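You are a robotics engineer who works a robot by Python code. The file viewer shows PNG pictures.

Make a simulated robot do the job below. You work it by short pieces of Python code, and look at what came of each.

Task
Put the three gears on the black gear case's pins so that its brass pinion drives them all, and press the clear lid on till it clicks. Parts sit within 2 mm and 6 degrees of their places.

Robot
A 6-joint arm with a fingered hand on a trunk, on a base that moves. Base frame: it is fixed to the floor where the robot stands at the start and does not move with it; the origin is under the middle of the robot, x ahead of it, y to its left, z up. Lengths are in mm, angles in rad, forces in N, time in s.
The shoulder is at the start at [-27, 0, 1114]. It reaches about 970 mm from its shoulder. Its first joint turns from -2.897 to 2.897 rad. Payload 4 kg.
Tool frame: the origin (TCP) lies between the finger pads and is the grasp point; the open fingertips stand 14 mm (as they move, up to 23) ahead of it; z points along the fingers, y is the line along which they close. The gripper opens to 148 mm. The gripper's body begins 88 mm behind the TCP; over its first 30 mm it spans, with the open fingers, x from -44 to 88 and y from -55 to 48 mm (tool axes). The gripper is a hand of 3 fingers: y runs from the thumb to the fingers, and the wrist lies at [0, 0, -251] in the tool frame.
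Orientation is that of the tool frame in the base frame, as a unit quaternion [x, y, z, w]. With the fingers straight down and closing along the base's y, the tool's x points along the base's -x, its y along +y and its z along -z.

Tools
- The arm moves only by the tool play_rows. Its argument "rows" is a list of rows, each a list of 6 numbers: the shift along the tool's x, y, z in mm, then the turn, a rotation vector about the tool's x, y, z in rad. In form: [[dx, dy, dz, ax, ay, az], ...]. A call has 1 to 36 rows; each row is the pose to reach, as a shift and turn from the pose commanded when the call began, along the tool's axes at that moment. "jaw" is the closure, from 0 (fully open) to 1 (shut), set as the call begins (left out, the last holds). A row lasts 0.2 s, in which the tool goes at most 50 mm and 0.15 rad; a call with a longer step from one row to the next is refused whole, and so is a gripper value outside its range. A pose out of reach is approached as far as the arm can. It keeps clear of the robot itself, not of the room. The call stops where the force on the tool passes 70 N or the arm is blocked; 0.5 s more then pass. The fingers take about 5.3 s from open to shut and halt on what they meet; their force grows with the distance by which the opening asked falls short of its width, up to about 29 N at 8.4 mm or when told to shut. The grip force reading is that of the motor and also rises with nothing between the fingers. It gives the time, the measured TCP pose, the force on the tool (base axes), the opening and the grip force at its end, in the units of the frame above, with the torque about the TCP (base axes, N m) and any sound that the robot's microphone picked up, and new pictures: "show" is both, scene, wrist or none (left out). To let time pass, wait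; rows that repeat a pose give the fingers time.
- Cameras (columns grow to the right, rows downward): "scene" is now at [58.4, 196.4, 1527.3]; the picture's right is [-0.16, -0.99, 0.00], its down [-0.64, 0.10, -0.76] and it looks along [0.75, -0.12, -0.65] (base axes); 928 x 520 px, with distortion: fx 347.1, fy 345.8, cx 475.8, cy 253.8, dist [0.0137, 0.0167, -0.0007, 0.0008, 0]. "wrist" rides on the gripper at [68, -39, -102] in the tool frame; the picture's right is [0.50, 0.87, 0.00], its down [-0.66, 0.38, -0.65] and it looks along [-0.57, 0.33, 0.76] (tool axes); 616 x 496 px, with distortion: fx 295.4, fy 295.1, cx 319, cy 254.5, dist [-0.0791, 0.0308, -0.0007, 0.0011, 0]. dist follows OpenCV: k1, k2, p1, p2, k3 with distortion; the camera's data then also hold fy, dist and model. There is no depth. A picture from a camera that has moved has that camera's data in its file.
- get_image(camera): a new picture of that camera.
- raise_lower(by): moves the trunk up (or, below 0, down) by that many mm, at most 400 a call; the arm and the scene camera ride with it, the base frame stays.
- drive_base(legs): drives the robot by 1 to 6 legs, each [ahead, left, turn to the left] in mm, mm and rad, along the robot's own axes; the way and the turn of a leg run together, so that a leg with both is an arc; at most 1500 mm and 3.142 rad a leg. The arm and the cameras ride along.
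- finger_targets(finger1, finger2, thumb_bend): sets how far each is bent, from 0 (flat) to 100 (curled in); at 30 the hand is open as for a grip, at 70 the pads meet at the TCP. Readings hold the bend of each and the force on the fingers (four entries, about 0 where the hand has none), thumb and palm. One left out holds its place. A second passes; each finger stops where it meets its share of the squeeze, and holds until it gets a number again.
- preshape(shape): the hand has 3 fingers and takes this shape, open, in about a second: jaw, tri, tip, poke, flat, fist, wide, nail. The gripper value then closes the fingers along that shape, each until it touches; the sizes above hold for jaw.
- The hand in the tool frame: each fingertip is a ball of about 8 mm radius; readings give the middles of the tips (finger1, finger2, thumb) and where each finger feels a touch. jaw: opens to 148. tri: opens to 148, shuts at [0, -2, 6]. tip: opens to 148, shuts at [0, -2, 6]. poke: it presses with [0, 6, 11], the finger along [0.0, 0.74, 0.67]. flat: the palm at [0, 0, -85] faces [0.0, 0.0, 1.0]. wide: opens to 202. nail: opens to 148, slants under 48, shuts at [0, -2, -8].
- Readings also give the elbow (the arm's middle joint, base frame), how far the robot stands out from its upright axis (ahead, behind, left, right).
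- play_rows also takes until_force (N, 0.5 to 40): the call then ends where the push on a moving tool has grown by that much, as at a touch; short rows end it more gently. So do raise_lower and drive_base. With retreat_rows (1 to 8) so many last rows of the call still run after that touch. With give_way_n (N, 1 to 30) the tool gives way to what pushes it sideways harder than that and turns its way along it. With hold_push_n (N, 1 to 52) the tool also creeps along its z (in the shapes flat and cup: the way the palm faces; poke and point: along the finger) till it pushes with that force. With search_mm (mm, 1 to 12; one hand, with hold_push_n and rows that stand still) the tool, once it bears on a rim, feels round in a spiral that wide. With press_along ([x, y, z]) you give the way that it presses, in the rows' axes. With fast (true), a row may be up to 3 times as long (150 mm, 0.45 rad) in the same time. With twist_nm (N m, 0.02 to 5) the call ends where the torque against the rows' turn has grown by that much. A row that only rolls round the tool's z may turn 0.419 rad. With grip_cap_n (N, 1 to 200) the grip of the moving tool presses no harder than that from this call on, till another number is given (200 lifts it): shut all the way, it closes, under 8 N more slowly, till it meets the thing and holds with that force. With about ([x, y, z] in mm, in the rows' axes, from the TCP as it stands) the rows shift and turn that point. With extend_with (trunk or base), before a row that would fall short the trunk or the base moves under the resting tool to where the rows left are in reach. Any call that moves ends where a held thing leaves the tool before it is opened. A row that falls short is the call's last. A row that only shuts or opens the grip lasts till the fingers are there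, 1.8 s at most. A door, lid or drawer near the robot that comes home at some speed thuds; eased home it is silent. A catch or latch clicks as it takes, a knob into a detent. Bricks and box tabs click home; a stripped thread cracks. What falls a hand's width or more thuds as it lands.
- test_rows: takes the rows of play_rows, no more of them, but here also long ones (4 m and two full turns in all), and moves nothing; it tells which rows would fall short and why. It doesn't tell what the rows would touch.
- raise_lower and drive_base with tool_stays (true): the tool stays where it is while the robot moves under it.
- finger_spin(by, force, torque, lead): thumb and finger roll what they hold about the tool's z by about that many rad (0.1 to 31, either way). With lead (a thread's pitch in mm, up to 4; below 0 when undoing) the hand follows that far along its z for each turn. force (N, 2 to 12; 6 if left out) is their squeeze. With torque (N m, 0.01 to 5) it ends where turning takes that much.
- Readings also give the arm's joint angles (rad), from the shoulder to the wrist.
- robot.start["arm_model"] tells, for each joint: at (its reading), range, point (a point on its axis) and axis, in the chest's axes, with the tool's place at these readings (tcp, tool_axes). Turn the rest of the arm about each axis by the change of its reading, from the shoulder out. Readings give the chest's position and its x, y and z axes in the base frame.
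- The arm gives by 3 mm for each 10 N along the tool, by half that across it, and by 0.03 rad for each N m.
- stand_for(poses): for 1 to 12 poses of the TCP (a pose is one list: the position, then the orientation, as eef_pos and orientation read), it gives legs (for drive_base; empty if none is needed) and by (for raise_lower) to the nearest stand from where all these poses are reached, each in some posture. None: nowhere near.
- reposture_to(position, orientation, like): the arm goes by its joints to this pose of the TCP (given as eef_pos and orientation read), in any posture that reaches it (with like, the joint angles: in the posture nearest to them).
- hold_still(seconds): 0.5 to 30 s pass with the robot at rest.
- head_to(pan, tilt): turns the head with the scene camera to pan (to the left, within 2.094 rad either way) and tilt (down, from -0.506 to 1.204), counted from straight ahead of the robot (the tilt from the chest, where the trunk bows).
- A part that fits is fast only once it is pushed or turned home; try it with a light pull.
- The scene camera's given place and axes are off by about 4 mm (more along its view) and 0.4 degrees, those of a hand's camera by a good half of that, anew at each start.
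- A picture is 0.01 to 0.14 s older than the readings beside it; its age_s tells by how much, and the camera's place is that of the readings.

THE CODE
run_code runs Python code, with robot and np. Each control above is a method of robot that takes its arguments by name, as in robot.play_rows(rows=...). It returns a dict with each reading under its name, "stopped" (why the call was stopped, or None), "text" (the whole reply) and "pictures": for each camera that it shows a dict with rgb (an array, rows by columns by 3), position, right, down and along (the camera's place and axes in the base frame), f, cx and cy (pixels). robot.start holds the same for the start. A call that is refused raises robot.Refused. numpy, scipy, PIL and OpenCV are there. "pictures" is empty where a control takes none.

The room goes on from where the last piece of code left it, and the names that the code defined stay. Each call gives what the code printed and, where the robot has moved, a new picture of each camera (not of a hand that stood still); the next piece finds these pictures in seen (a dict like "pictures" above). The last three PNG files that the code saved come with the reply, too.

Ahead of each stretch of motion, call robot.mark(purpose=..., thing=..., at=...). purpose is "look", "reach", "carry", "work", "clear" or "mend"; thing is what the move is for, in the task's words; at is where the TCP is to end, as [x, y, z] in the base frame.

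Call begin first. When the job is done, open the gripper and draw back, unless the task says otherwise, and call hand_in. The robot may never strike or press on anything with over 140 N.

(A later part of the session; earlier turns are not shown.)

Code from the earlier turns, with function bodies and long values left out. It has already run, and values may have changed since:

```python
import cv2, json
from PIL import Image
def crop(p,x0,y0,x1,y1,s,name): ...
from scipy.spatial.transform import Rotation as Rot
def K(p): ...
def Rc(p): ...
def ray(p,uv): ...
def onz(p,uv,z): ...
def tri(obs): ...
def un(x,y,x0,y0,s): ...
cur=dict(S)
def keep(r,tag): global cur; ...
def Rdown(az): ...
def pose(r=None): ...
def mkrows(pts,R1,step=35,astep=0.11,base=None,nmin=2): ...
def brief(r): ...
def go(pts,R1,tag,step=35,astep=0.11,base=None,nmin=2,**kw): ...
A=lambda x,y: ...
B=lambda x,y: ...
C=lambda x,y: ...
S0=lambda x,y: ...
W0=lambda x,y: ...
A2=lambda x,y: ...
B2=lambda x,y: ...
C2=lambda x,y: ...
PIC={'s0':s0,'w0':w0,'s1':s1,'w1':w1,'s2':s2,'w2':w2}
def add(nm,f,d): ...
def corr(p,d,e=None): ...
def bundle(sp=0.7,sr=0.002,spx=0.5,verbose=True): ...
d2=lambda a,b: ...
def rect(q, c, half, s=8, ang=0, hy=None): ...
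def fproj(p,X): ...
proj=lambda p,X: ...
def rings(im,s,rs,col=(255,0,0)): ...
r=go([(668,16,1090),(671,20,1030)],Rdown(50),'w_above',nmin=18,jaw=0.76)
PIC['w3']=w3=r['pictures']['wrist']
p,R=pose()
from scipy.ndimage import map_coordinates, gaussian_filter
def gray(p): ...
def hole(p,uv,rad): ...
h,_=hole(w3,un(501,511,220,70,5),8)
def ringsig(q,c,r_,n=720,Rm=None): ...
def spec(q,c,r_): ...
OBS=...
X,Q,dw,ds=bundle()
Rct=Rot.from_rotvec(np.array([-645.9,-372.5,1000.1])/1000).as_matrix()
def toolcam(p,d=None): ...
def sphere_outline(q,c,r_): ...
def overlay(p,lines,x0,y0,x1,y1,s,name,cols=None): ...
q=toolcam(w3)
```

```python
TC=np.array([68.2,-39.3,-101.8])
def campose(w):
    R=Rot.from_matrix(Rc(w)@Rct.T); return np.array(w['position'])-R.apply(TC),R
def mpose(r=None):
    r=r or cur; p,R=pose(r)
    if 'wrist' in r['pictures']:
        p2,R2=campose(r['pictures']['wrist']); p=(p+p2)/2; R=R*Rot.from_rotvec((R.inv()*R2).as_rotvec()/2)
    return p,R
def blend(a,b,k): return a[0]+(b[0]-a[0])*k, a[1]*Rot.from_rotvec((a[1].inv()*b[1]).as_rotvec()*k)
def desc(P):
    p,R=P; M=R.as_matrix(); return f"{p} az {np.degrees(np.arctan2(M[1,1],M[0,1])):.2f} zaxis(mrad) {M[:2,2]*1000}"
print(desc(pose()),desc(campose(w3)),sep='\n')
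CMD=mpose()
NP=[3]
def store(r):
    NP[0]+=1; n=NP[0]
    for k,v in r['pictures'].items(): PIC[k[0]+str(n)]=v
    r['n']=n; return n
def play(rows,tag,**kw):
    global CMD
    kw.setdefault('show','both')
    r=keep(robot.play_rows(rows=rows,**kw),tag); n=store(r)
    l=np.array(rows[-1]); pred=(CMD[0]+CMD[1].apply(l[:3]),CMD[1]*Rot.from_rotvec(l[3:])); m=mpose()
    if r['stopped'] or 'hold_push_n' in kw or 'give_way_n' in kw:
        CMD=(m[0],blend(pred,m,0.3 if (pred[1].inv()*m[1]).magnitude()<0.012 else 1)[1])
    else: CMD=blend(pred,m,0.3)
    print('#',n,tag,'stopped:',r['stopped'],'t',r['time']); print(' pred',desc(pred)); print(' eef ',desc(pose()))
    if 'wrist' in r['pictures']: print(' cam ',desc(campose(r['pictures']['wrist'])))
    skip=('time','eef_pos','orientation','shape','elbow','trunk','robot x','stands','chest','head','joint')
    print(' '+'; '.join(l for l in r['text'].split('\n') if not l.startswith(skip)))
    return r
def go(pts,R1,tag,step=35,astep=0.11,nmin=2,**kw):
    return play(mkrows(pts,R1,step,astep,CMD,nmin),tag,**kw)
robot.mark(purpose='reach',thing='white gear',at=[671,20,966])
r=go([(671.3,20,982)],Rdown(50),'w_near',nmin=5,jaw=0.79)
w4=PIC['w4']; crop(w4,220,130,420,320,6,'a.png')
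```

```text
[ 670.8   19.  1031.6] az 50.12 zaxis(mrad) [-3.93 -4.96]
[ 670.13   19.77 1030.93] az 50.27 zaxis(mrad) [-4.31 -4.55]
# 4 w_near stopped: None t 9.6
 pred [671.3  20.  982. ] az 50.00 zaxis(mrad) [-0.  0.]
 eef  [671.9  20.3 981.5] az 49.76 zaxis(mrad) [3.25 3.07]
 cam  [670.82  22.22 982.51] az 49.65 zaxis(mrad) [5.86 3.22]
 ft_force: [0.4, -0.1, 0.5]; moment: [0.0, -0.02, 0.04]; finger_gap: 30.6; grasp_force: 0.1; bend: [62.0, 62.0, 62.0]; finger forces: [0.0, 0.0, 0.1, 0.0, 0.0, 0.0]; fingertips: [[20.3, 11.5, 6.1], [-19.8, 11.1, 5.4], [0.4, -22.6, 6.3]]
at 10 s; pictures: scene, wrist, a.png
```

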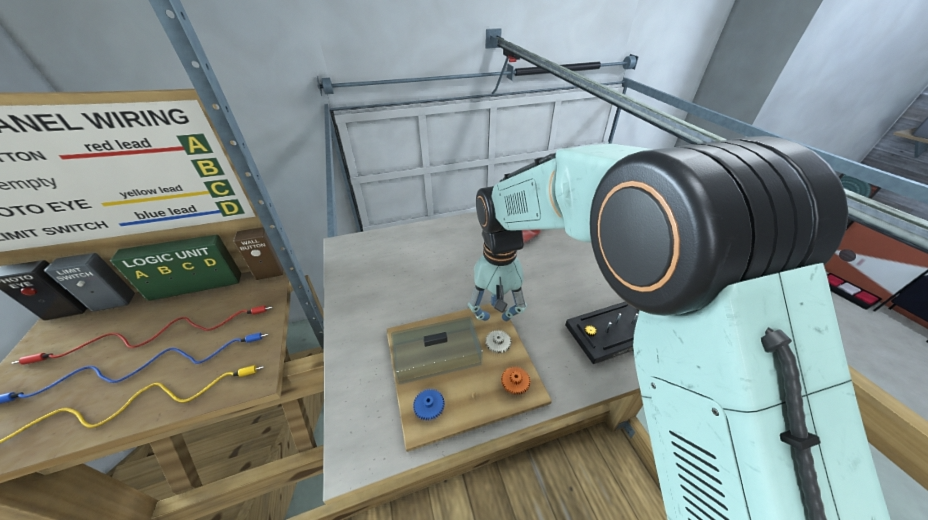

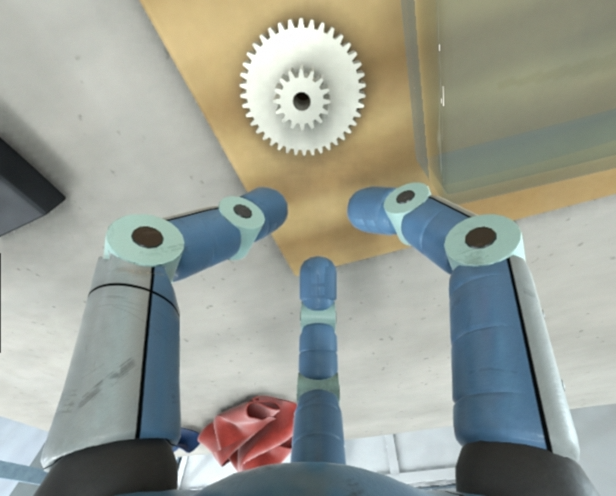

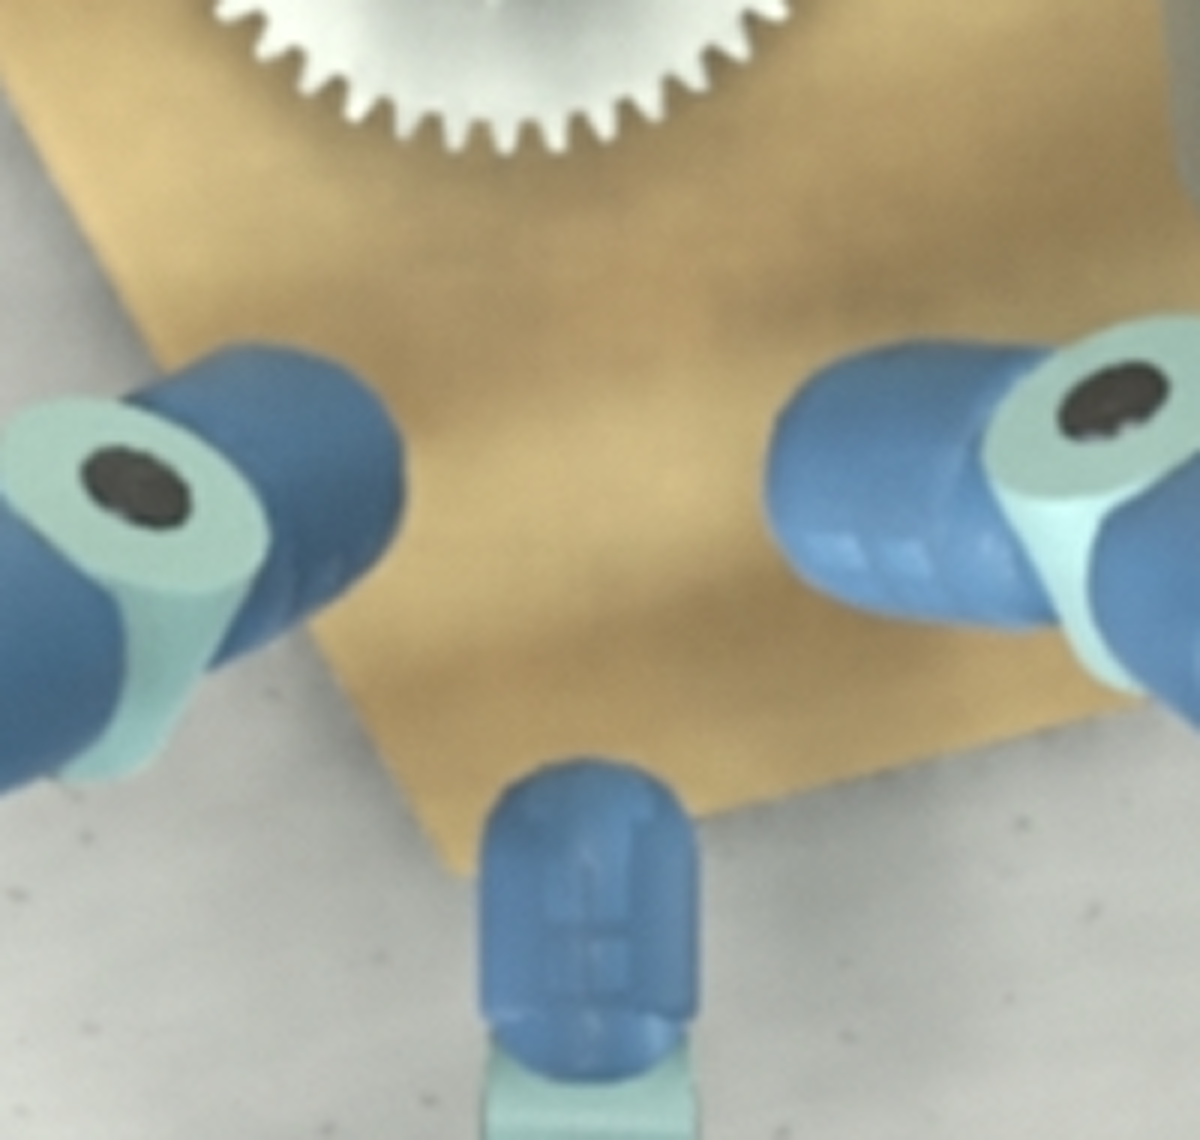

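```python
g=robot.get_image(camera='wrist')['pictures']['wrist']
h,_=hole(w4,(301,101),12); h2,_2=hole(g,(301,101),12); print(h,_,h2,_2)
q4=corr(w4,dw)
def camfrom(P,p,d=None):
    q=dict(p); q['position']=P[0]+P[1].apply(TC); q['right'],q['down'],q['along']=(P[1].as_matrix()@Rct).T
    return corr(q,d) if d is not None else q
print(onz(q4,h,962.2),onz(camfrom(CMD,w4,dw),h,962.2))
c=onz(q4,h,962.2)
for dz in (9,10,11): print(spec(q4,c-[0,0,dz],25))
Image.fromarray(np.hstack([rings(rect(q4,c-[0,0,10],32,10),10,[23.44,26.25]),rings(rect(q4,c,32,10),10,[3,11.25])])).save('b.png')
a=overlay(PIC['s3'],[],380,290,680,460,4,None); b=overlay(PIC['s4'],[],380,290,680,460,4,None)
Image.fromarray(np.vstack([a,b])).save('a.png')
```

```text
(np.float64(301.35685501499574), np.float64(100.80268961218604)) 8.90336716915873 (np.float64(301.3618722213772), np.float64(100.79962856238626)) 8.894096728846138
[620.29  24.76 962.2 ] [620.63  22.66 962.2 ]
[(40, np.float64(49.3), np.float64(-1.64)), (41, np.float64(8.9), np.float64(2.73)), (39, np.float64(5.5), np.float64(3.31))]
[(40, np.float64(56.8), np.float64(-1.65)), (39, np.float64(11.1), np.float64(3.5)), (41, np.float64(6.5), np.float64(-2.73))]
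[(40, np.float64(55.8), np.float64(-1.65)), (39, np.float64(20.7), np.float64(3.53)), (41, np.float64(18.7), np.float64(-2.26))]
at 10 s; pictures: b.png, a.png
```

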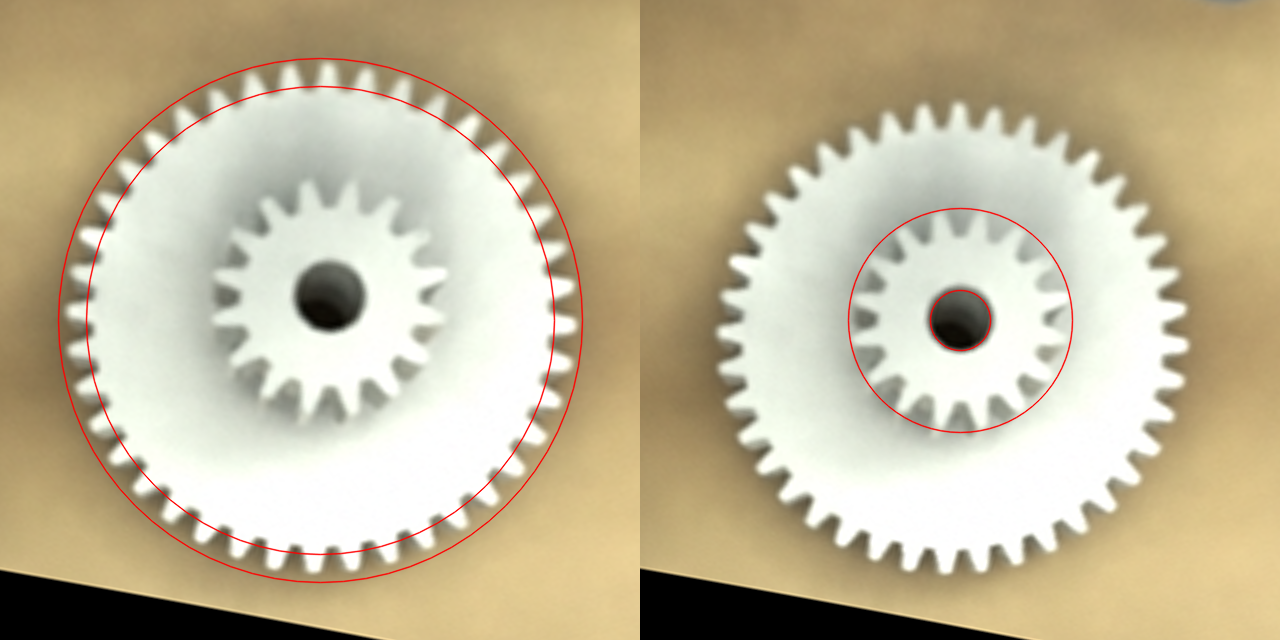

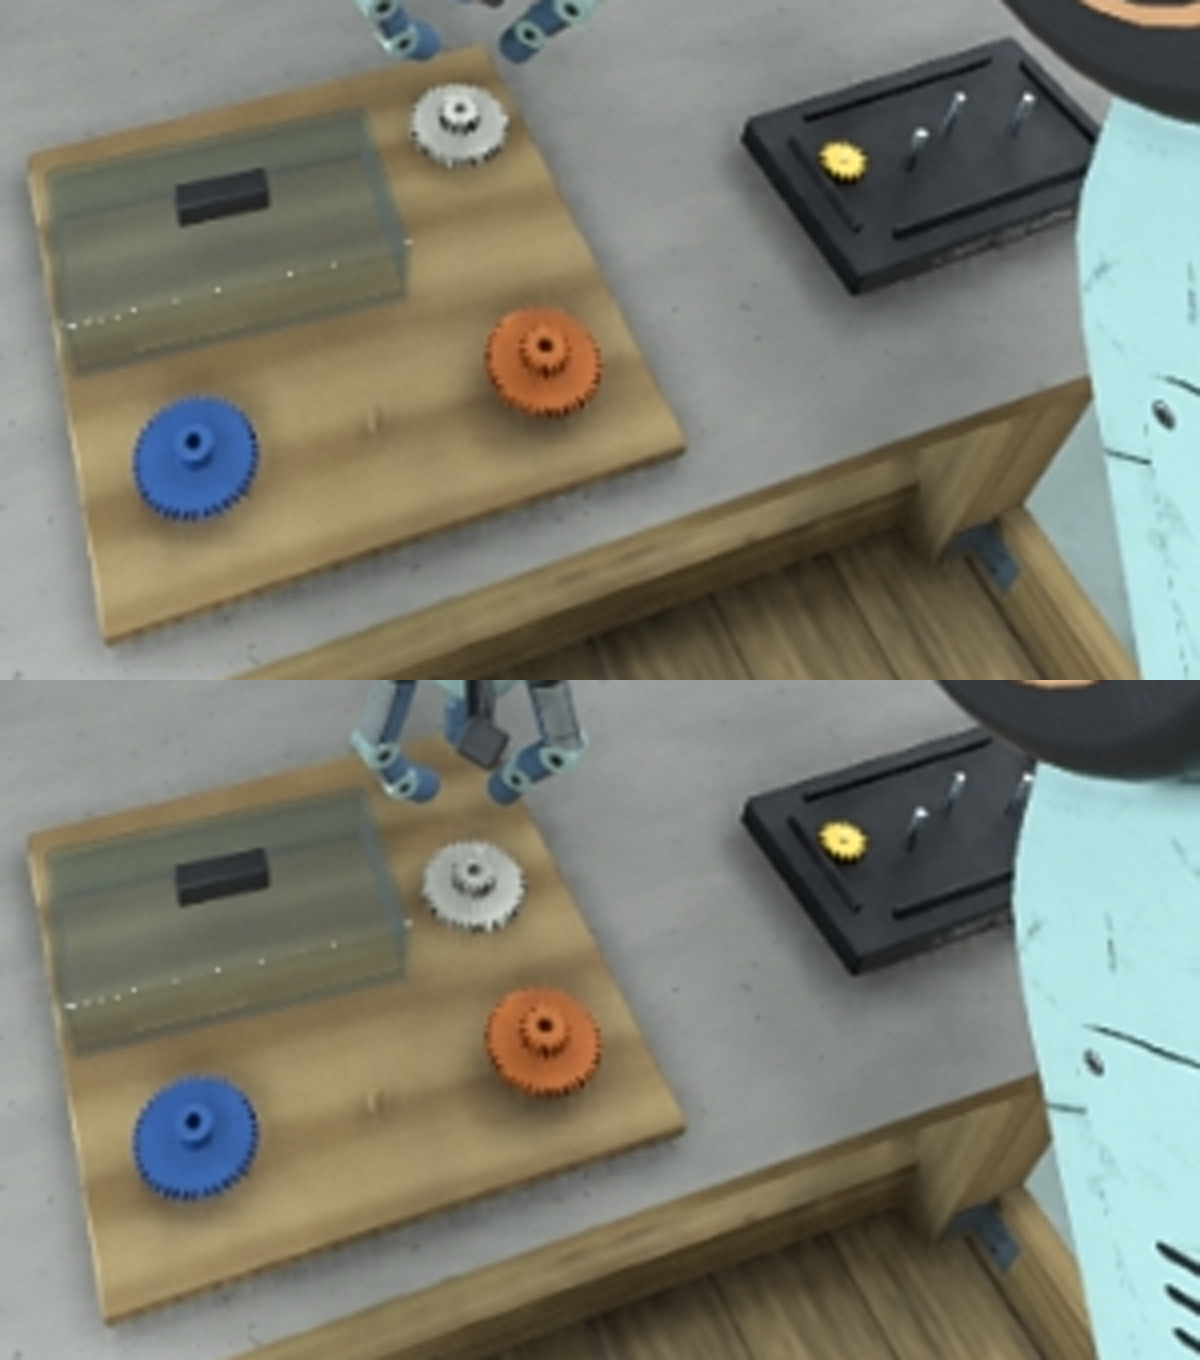

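```python
q=toolcam(w4)
for uv,off in [((243,211),8.5),((147,237),10)]:
    o,d=ray(q,uv); print('thumb joint',o+d*(off-o[0])/d[0])
print('lid far right top',tri([(Q['w2'],B2(545,690)),(Q['w3'],(417,160)),(Q['s2'],C2(455,133)),(Q['w1'],B(552,970))]))
print('lid near right top',tri([(Q['w2'],B2(540,112)),(Q['s2'],C2(515,308)),(Q['w1'],B(508,745))]))
print('lid near right bottom',tri([(Q['w2'],B2(445,105)),(Q['s2'],C2(510,374)),(Q['w1'],B(490,666))]))
crop(w4,380,0,616,230,5,'a.png'); crop(w3,370,0,616,180,5,'b.png')
print(tri([(q4,h),(Q['s2'],un(474,870-680,380,290,4))]))
```

```text
thumb joint [  8.5  -34.61 -16.74]
thumb joint [ 10.   -54.31 -45.72]
lid far right top (array([661.31,  72.53, 986.48]), [array([-0.2, -0.1]), array([ 0.3, -0.6]), array([-0.2, -0.3]), array([-0.3, -0.1])])
lid near right top (array([575.41,  63.23, 987.58]), [array([-0.5, -0.3]), array([-0.1,  0.2]), array([0.1, 0.5])])
lid near right bottom (array([576.09,  63.86, 943.7 ]), [array([1.1, 0.2]), array([0. , 0.1]), array([-0.7, -0.1])])
(array([620.27,  23.99, 961.6 ]), [array([-1.9, -0. ]), array([-0.4, -0. ])])
at 10 s; pictures: a.png, b.png
```

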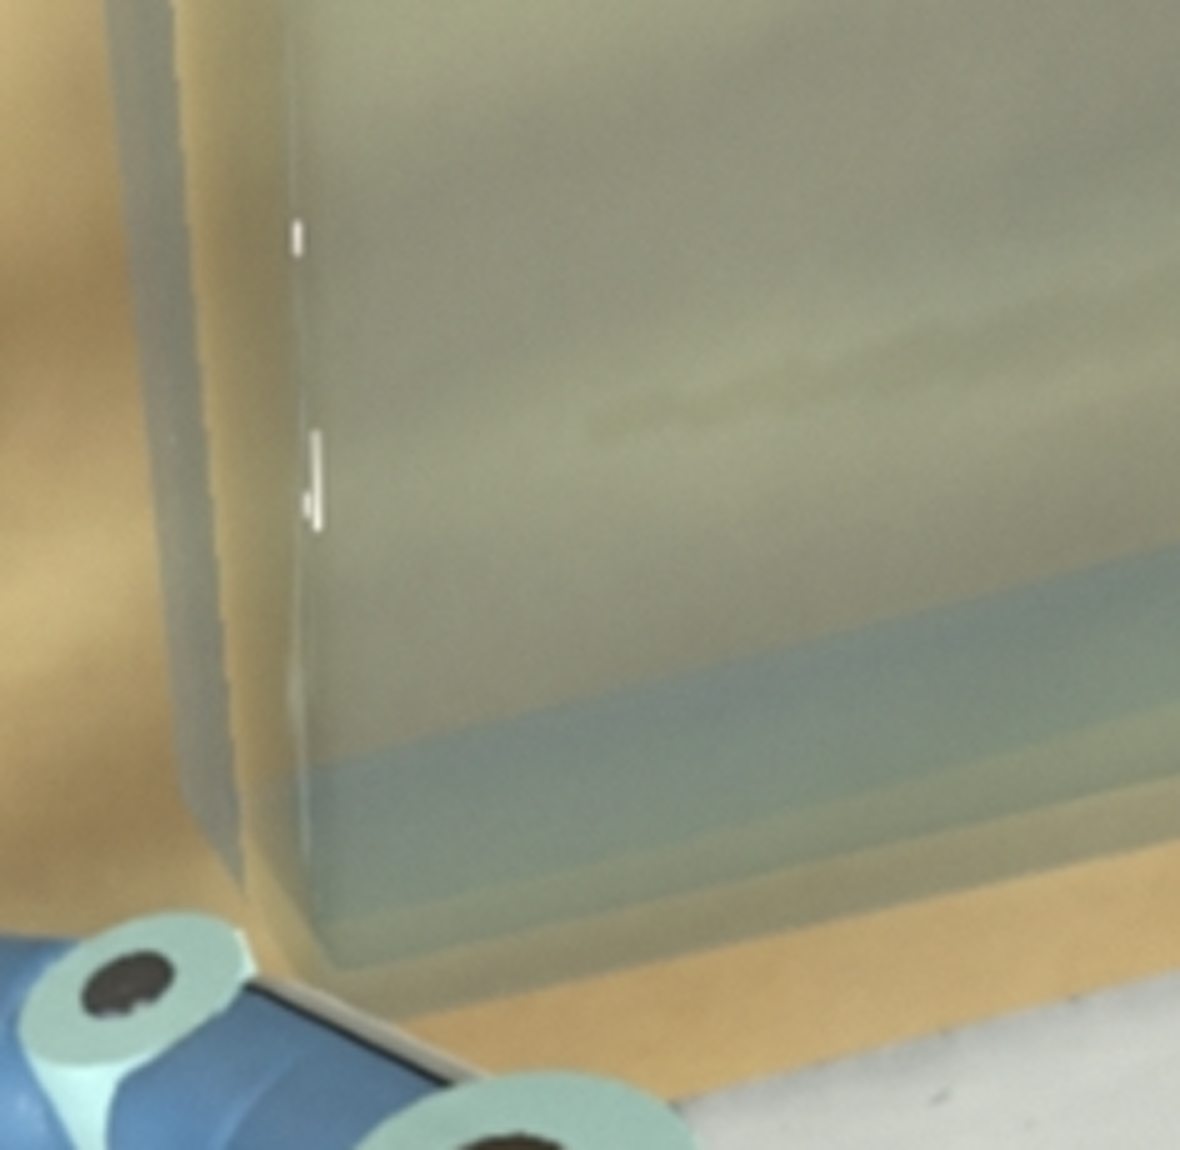

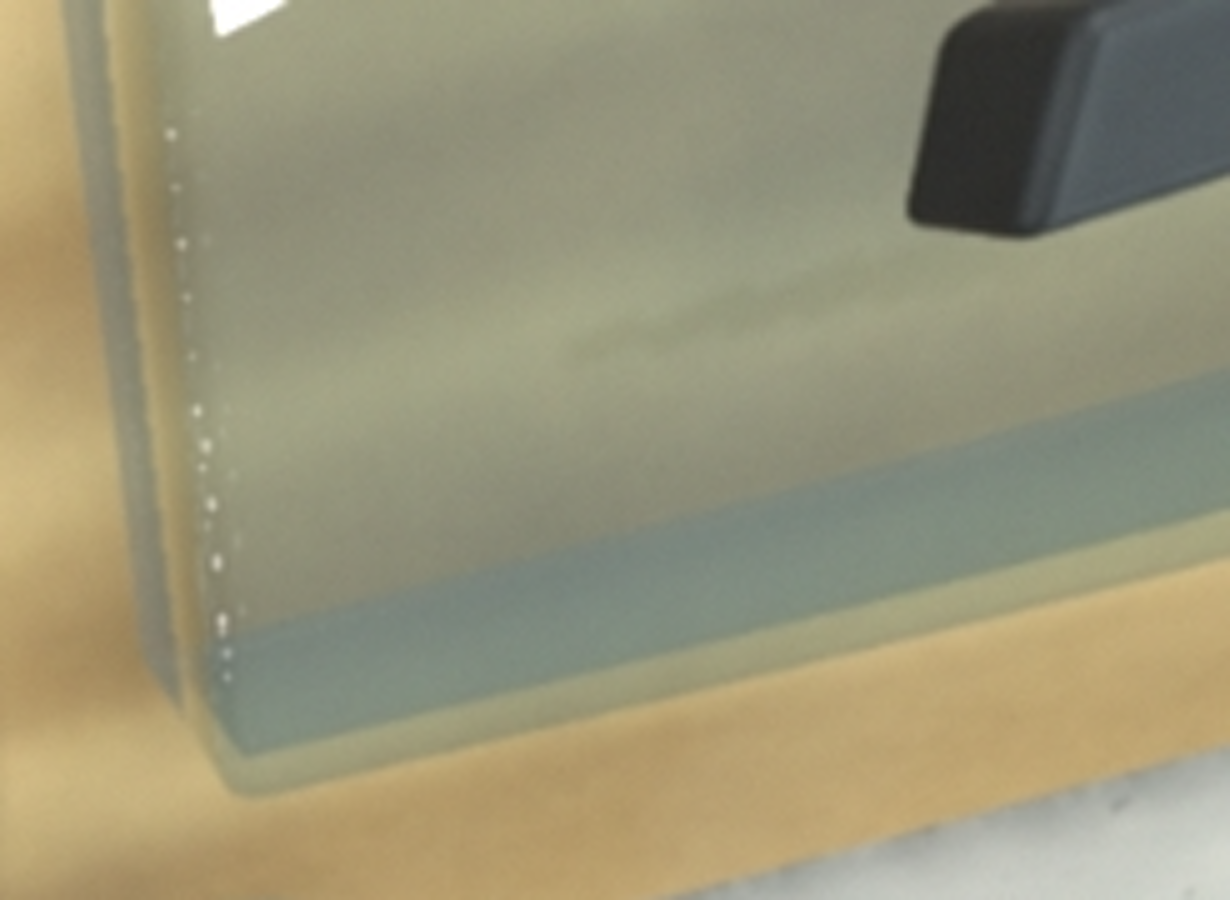

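```python
robot.mark(purpose='reach',thing='white gear',at=[620.4,23.5,965])
r=go([(645,21,992),(620.4,23.3,981)],Rdown(88),'w_near2',nmin=5)
w5=PIC['w5']; crop(w5,220,130,420,320,6,'a.png')
```

```text
# 5 w_near2 stopped: None t 11.8
 pred [620.4  23.3 981. ] az 88.00 zaxis(mrad) [-0. -0.]
 eef  [620.   24.5 979.6] az 87.94 zaxis(mrad) [ 6.   -0.11]
 cam  [621.22  24.16 980.11] az 87.93 zaxis(mrad) [ 4.33 -2.48]
 ft_force: [-0.2, 0.7, 0.0]; moment: [-0.02, -0.02, 0.01]; finger_gap: 30.6; grasp_force: 0.0; bend: [62.0, 62.0, 62.0]; finger forces: [0.1, 0.0, 0.1, 0.1, 0.1, 0.0]; fingertips: [[20.3, 11.5, 6.1], [-19.8, 11.1, 5.4], [0.4, -22.6, 6.3]]
at 12 s; pictures: scene, wrist, a.png
```

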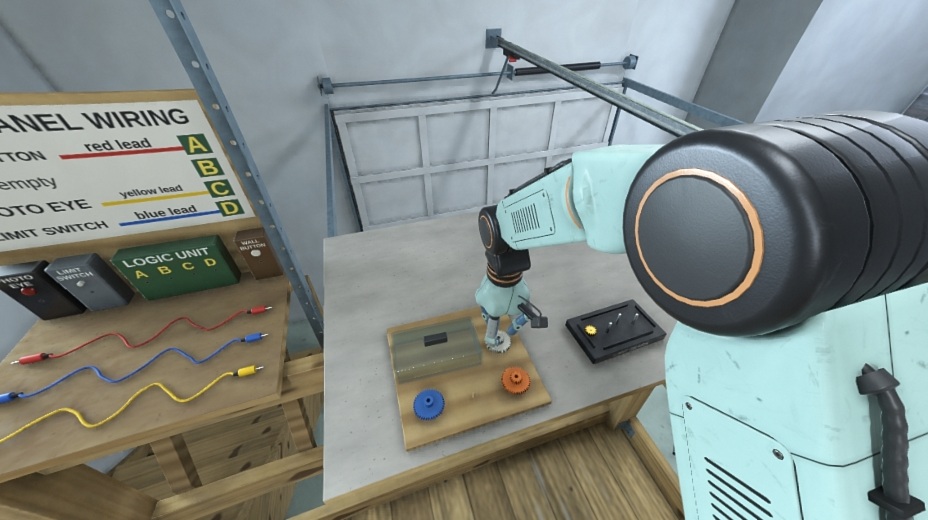

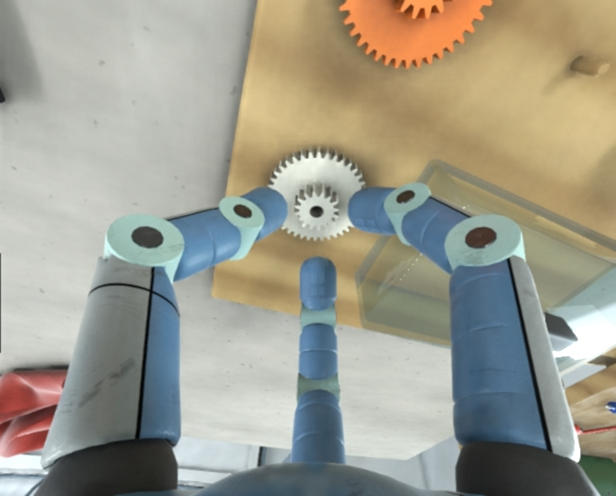

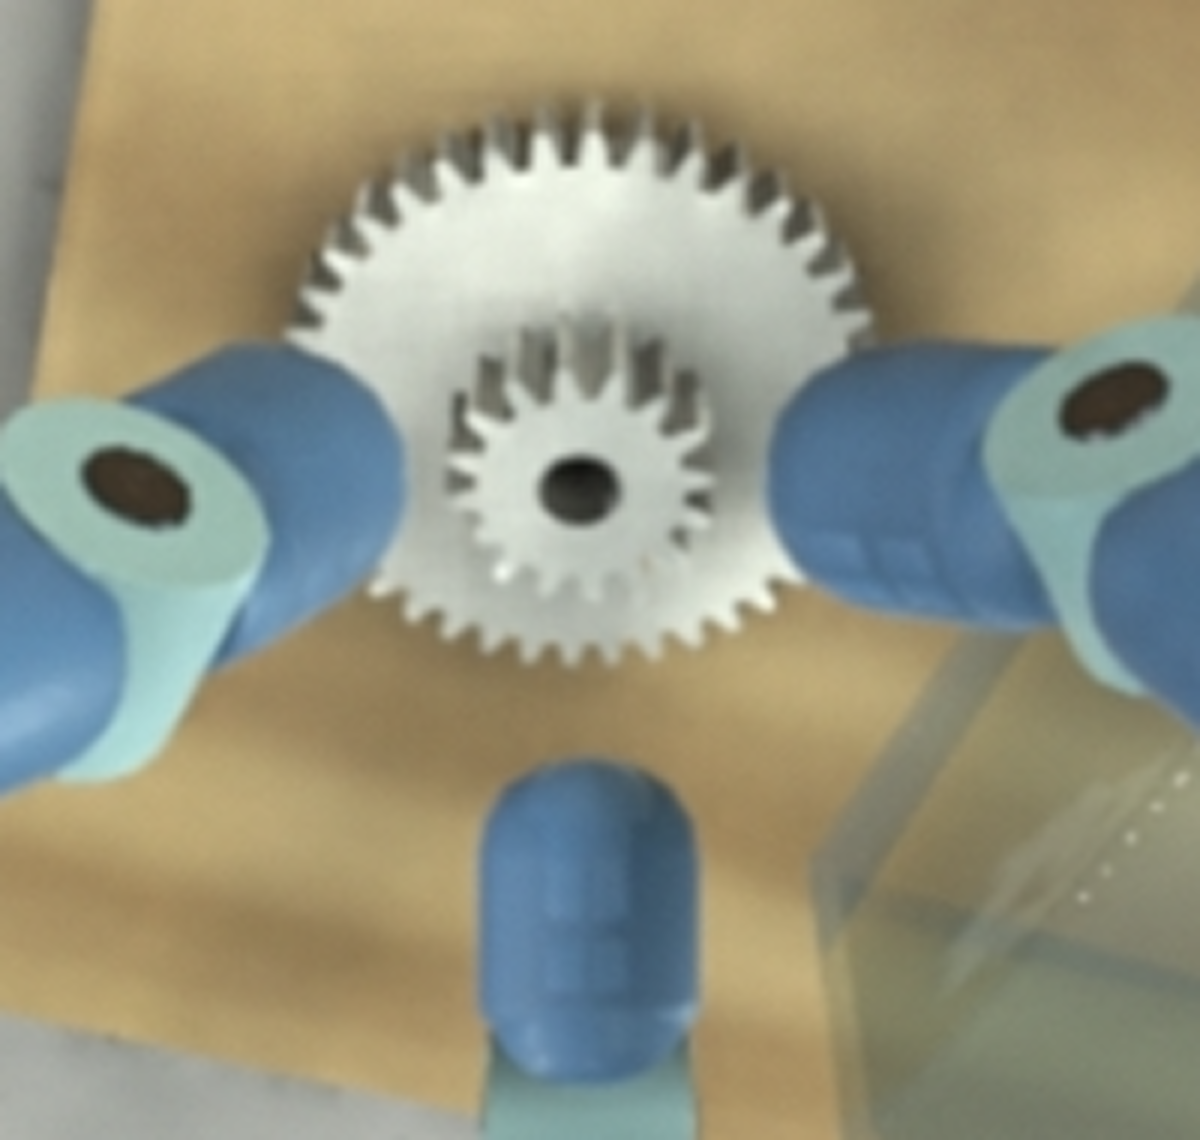

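```python
h5,rr=hole(w5,un(580,490,220,130,6),10); print(h5,rr)
OBS+=[('white2','w4',h),('white2','w5',h5),('white2','s2',un(474,870-680,380,290,4)),('bfr','w5',(212.5,296.5)),('cfl_b','w4',(66,198))]
X,Q,dw,ds=bundle()
q=toolcam(w5,dw); o,d=ray(q,h5)
for z in (16,18,20,22): print(z,o+d*(z-o[2])/d[2])
```

```text
(np.float64(316.2278737029567), np.float64(211.2091901860523)) 6.242621002403483
cost 23.028096609331676 n 225 dw [ 1.2  -0.12  1.55] [-0.66  0.14  0.23] ds [-1.68 -1.71 -7.5 ] [ 0.22  5.01 -4.81]
s0 [ 0.34 -0.24  0.18] [ 0.03 -0.96 -0.81]
s1 [-0.04  0.03  0.28] [-0.32 -0.51 -0.71]
s2 [-0.13  0.1   0.08] [-0.49  0.3   0.19]
w0 [-0.19 -0.09 -0.02] [ 1.03 -3.78 -1.5 ]
w1 [ 1.3 -0.7 -0.9] [ 1.41 -1.21 -0.43]
w2 [ 0.2   0.07 -0.25] [-0.3   0.03  1.74]
w3 [-0.34  0.85 -0.04] [0.97 0.96 0.29]
w4 [ 0.32 -0.83 -0.18] [-0.06 -0.02 -0.94]
w5 [-0.26 -0.03  0.48] [-0.17 -0.64 -0.71]
bfl [690.44 248.43 941.87] +- [2.04 2.41 2.69] maxres 0.5
bfr [731.21  -4.13 941.83] +- [1.84 1.47 2.68] maxres 1.0
blue [503.13 168.93 978.26] +- [1.71 1.9  2.99] maxres 0.4
bnl [447.82 208.9  941.84] +- [1.62 2.05 2.69] maxres 0.5
bnr [487.15 -41.5  941.84] +- [1.37 1.48 2.69] maxres 0.4
cfl [ 652.22 -130.79  947.09] +- [1.48 1.48 2.49] maxres 0.6
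cfl_b [ 651.95 -129.67  930.7 ] +- [1.46 1.55 2.54] maxres 0.4
cfr [ 688.17 -300.11  947.11] +- [2.03 2.02 2.5 ] maxres 0.2
cnl [ 552.54 -150.06  947.1 ] +- [1.39 1.47 2.49] maxres 0.4
cnl_b [ 552.46 -150.45  930.74] +- [1.42 1.55 2.74] maxres 0.5
cnr [ 587.79 -320.19  947.14] +- [1.71 1.86 2.5 ] maxres 0.6
orange [528.87  12.79 967.94] +- [2.02 1.49 3.7 ] maxres 0.3
pin1 [ 610.09 -201.81  976.88] +- [2.28 2.2  3.24] maxres 0.2
pin2 [ 627.81 -231.08  976.89] +- [2.41 2.36 3.24] maxres 0.4
pin3 [ 622.72 -265.89  976.86] +- [2.37 2.33 3.23] maxres 0.5
pinion [ 613.54 -165.45  957.2 ] +- [1.53 1.58 2.75] maxres 0.3
white [672.28  21.86 960.55] +- [1.64 1.49 2.82] maxres 0.4
white2 [622.08  24.65 957.48] +- [1.31 1.55 2.81] maxres 0.3
16 [ 2.98 -1.65 16.  ]
18 [ 1.86 -1.03 18.  ]
20 [ 0.75 -0.41 20.  ]
22 [-0.37  0.21 22.  ]
at 12 s; pictures: none, as the robot has not moved
```

```python
def down_rows(zs,xy=(0,0),R1=None):
    # rows going straight down in the base frame by zs, with a sideways shift and turn spread over the first rows
    p0,R0=CMD; rv=(R0.inv()*R1).as_rotvec() if R1 is not None else np.zeros(3); rows=[]
    for i,z in enumerate(zs):
        k=min(1,(i+1)/2)
        rows.append([float(v) for v in np.r_[R0.inv().apply([xy[0]*k,xy[1]*k,-z]),rv*k]])
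    return rows
robot.mark(purpose='reach',thing='white gear',at=[620.5,23.8,963])
r=play(down_rows([3,7,11,13.5,15,16,17,18,19,20,21,22],(0,0),Rdown(88)),'w_touch',until_force=2.5)
crop(PIC['w6'],220,130,420,320,6,'a.png')
```

```text
# 6 w_touch stopped: None t 14.5
 pred [620.46  23.61 958.66] az 88.00 zaxis(mrad) [-0.  0.]
 eef  [620.5  24.7 958.9] az 87.82 zaxis(mrad) [ 4.   -0.08]
 cam  [619.16  24.73 959.13] az 87.88 zaxis(mrad) [ 3.45 -0.18]
 ft_force: [-0.1, 0.7, 1.0]; moment: [-0.01, 0.04, 0.01]; finger_gap: 30.8; grasp_force: 0.2; bend: [62.0, 62.0, 62.0]; finger forces: [1.3, 0.0, 0.1, 0.0, 0.0, 0.0]; fingertips: [[20.3, 11.5, 6.1], [-19.8, 11.1, 5.4], [0.4, -22.6, 6.3]]; touch: [[18.7, 10.4, 14.6], -, -]
at 15 s; pictures: scene, wrist, a.png
```

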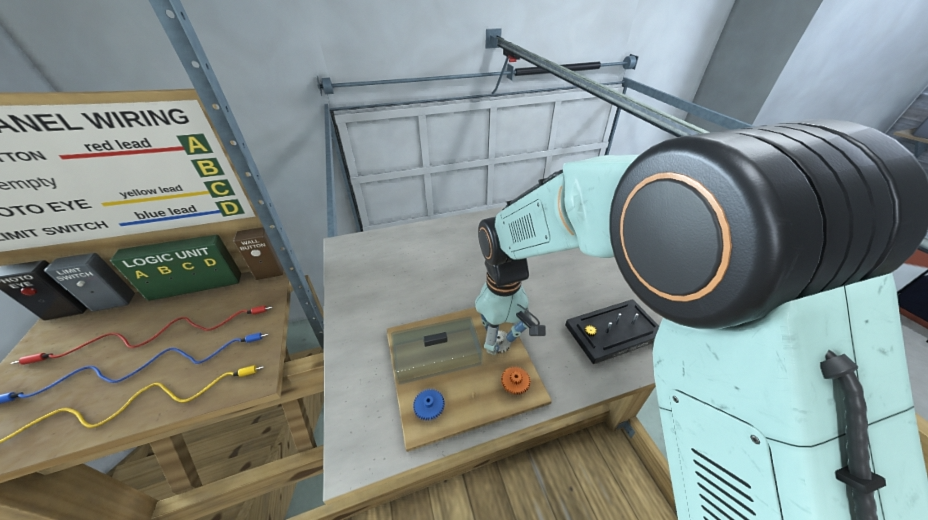

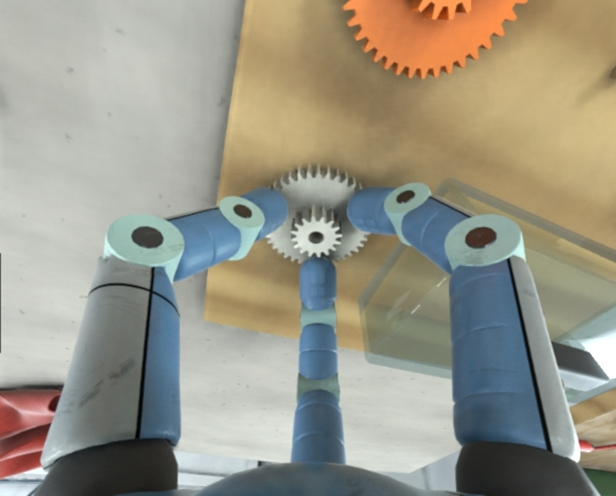

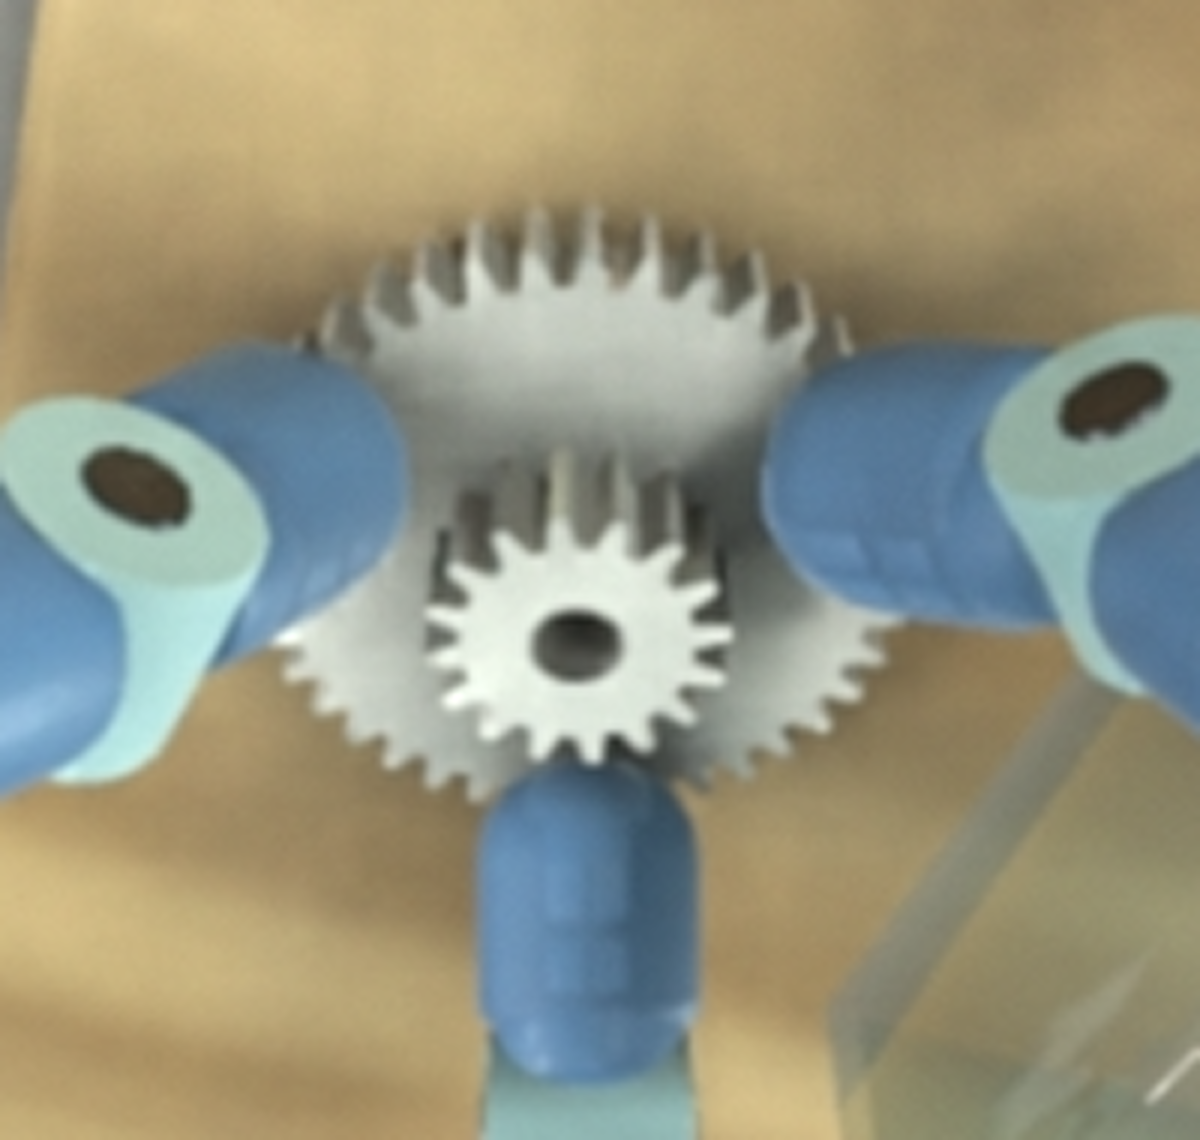

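```python
w6=PIC['w6']; h6,rr=hole(w6,un(577,646,220,130,6),11); print(h6,rr)
OBS+=[('white2','w6',h6),('bfr','w6',(204.5,320.5))]
robot.mark(purpose='reach',thing='white gear',at=[620.5,24,959])
r=play([[0,0,-0.3,0,0,0]]*3,'w_grip',jaw=1.0,grip_cap_n=14)
crop(PIC['w7'],220,130,420,320,6,'a.png')
```

```text
(np.float64(315.65235744697054), np.float64(237.10291672156075)) 6.755921124643122
# 7 w_grip stopped: None t 16.3
 pred [620.27  23.94 959.06] az 87.96 zaxis(mrad) [ 1.12 -0.04]
 eef  [620.5  24.6 958.5] az 87.82 zaxis(mrad) [ 4.   -0.08]
 cam  [619.18  24.73 958.75] az 87.88 zaxis(mrad) [ 3.64 -0.19]
 ft_force: [0.0, -0.8, 0.1]; mean force: [0.22, 0.0, -0.36]; moment: [-0.03, 0.02, -0.04]; finger_gap: 20.0; grasp_force: 14.2; bend: [68.0, 67.0, 64.0]; finger forces: [10.9, 11.5, 0.1, 0.0, 9.7, 0.0]; fingertips: [[11.6, 6.2, 4.0], [-12.5, 5.6, 4.7], [0.3, -14.5, 3.6]]; touch: [[7.3, 2.6, 3.9], [-8.7, 3.6, 5.1], [0.1, -10.4, 4.4]]
at 16 s; pictures: scene, wrist, a.png
```

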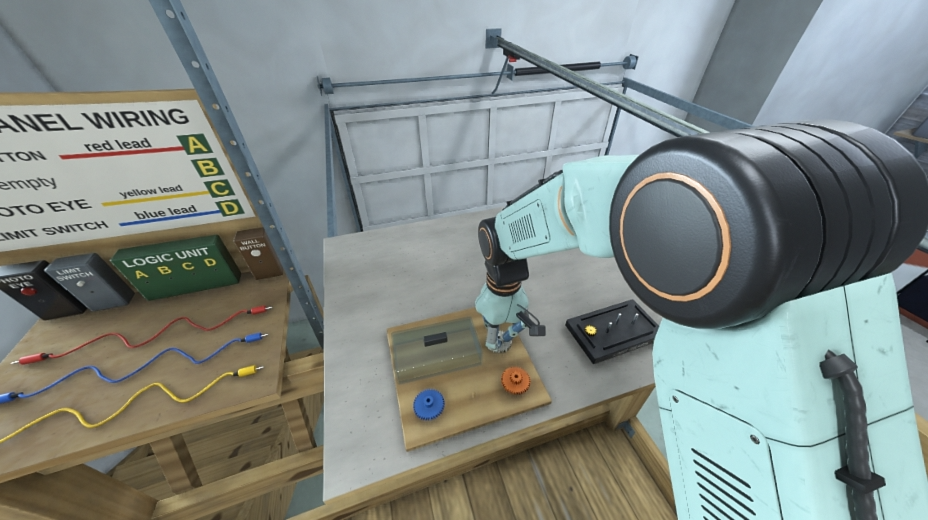

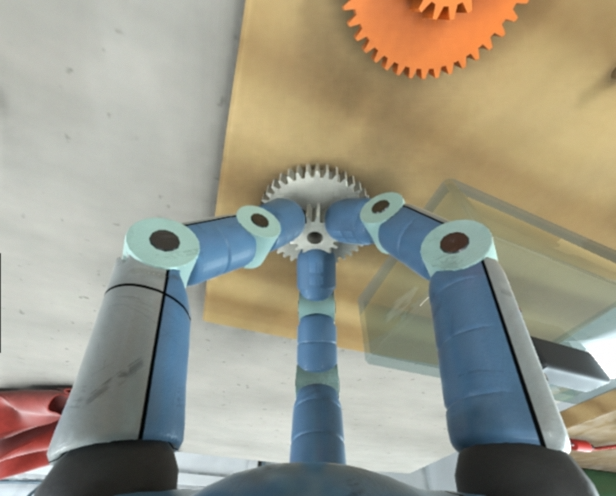

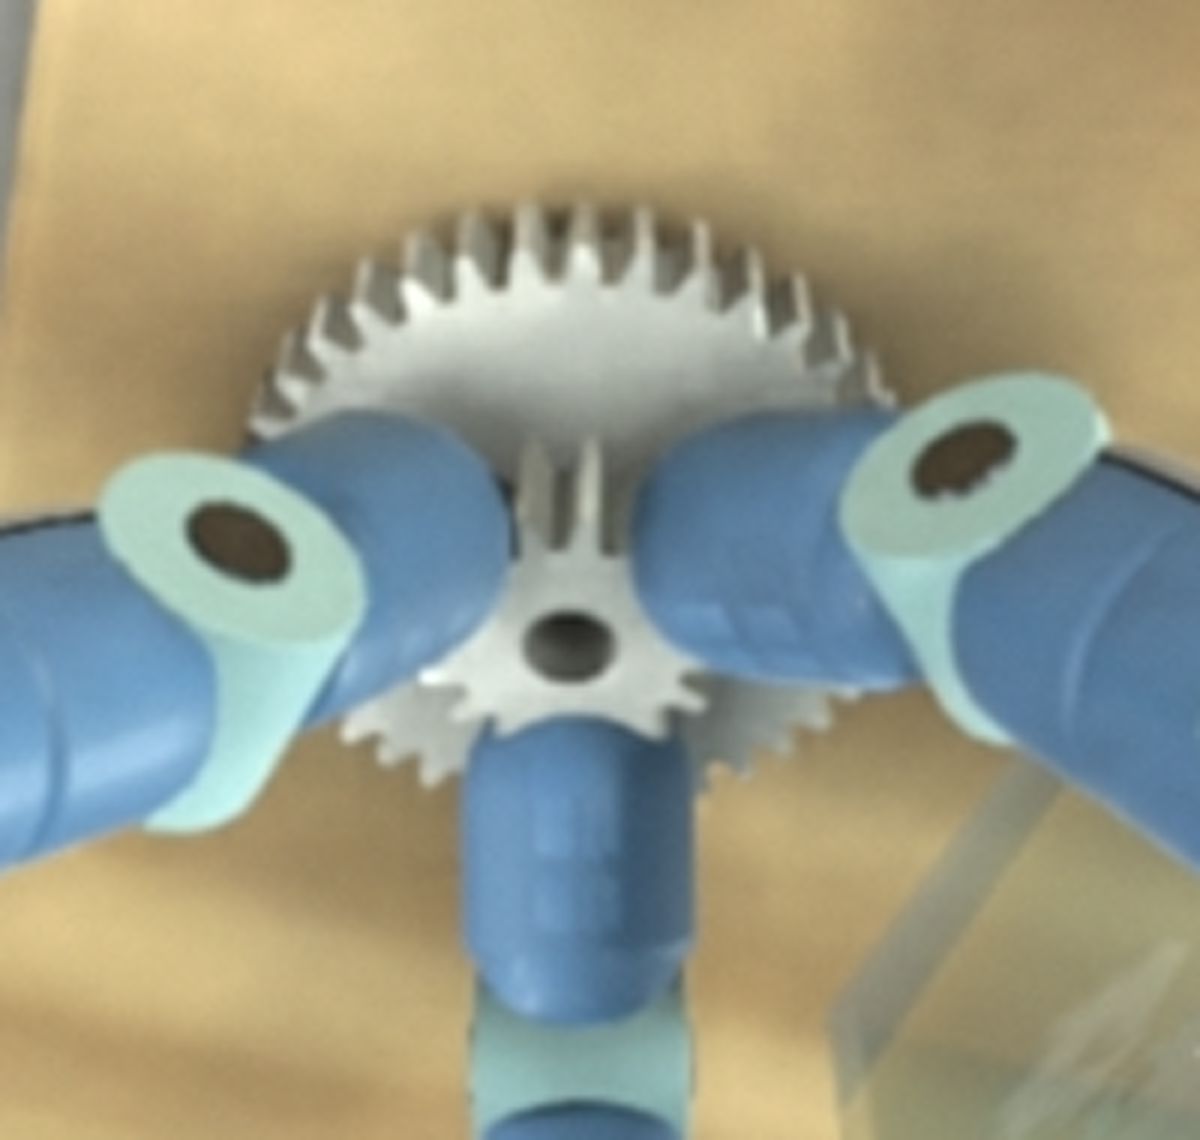

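```python
robot.mark(purpose='carry',thing='white gear',at=[612,-204,965])
r=go([(620.5,22,1015),(630,-40,1025),(630,-120,1025)],Rdown(55),'w_carry1',step=25)
w8=PIC['w8']; crop(w8,40,40,400,280,4,'a.png')
```

```text
# 8 w_carry1 stopped: None t 19.0
 pred [ 630. -120. 1025.] az 55.00 zaxis(mrad) [ 0. -0.]
 eef  [ 630.  -121.5 1024.7] az 55.20 zaxis(mrad) [3.11 3.22]
 cam  [ 629.4  -120.12 1023.44] az 55.10 zaxis(mrad) [0.78 2.66]
 ft_force: [-0.2, 1.0, -0.3]; moment: [-0.04, 0.02, 0.01]; finger_gap: 19.9; grasp_force: 13.8; bend: [68.0, 67.0, 64.0]; finger forces: [11.4, 11.7, 0.1, 0.0, 9.4, 0.0]; fingertips: [[11.6, 6.2, 4.0], [-12.4, 6.9, 4.6], [0.3, -14.5, 3.6]]; touch: [[7.2, 3.3, 3.7], [-8.6, 3.5, 5.2], [0.7, -9.8, 4.0]]
at 19 s; pictures: scene, wrist, a.png
```

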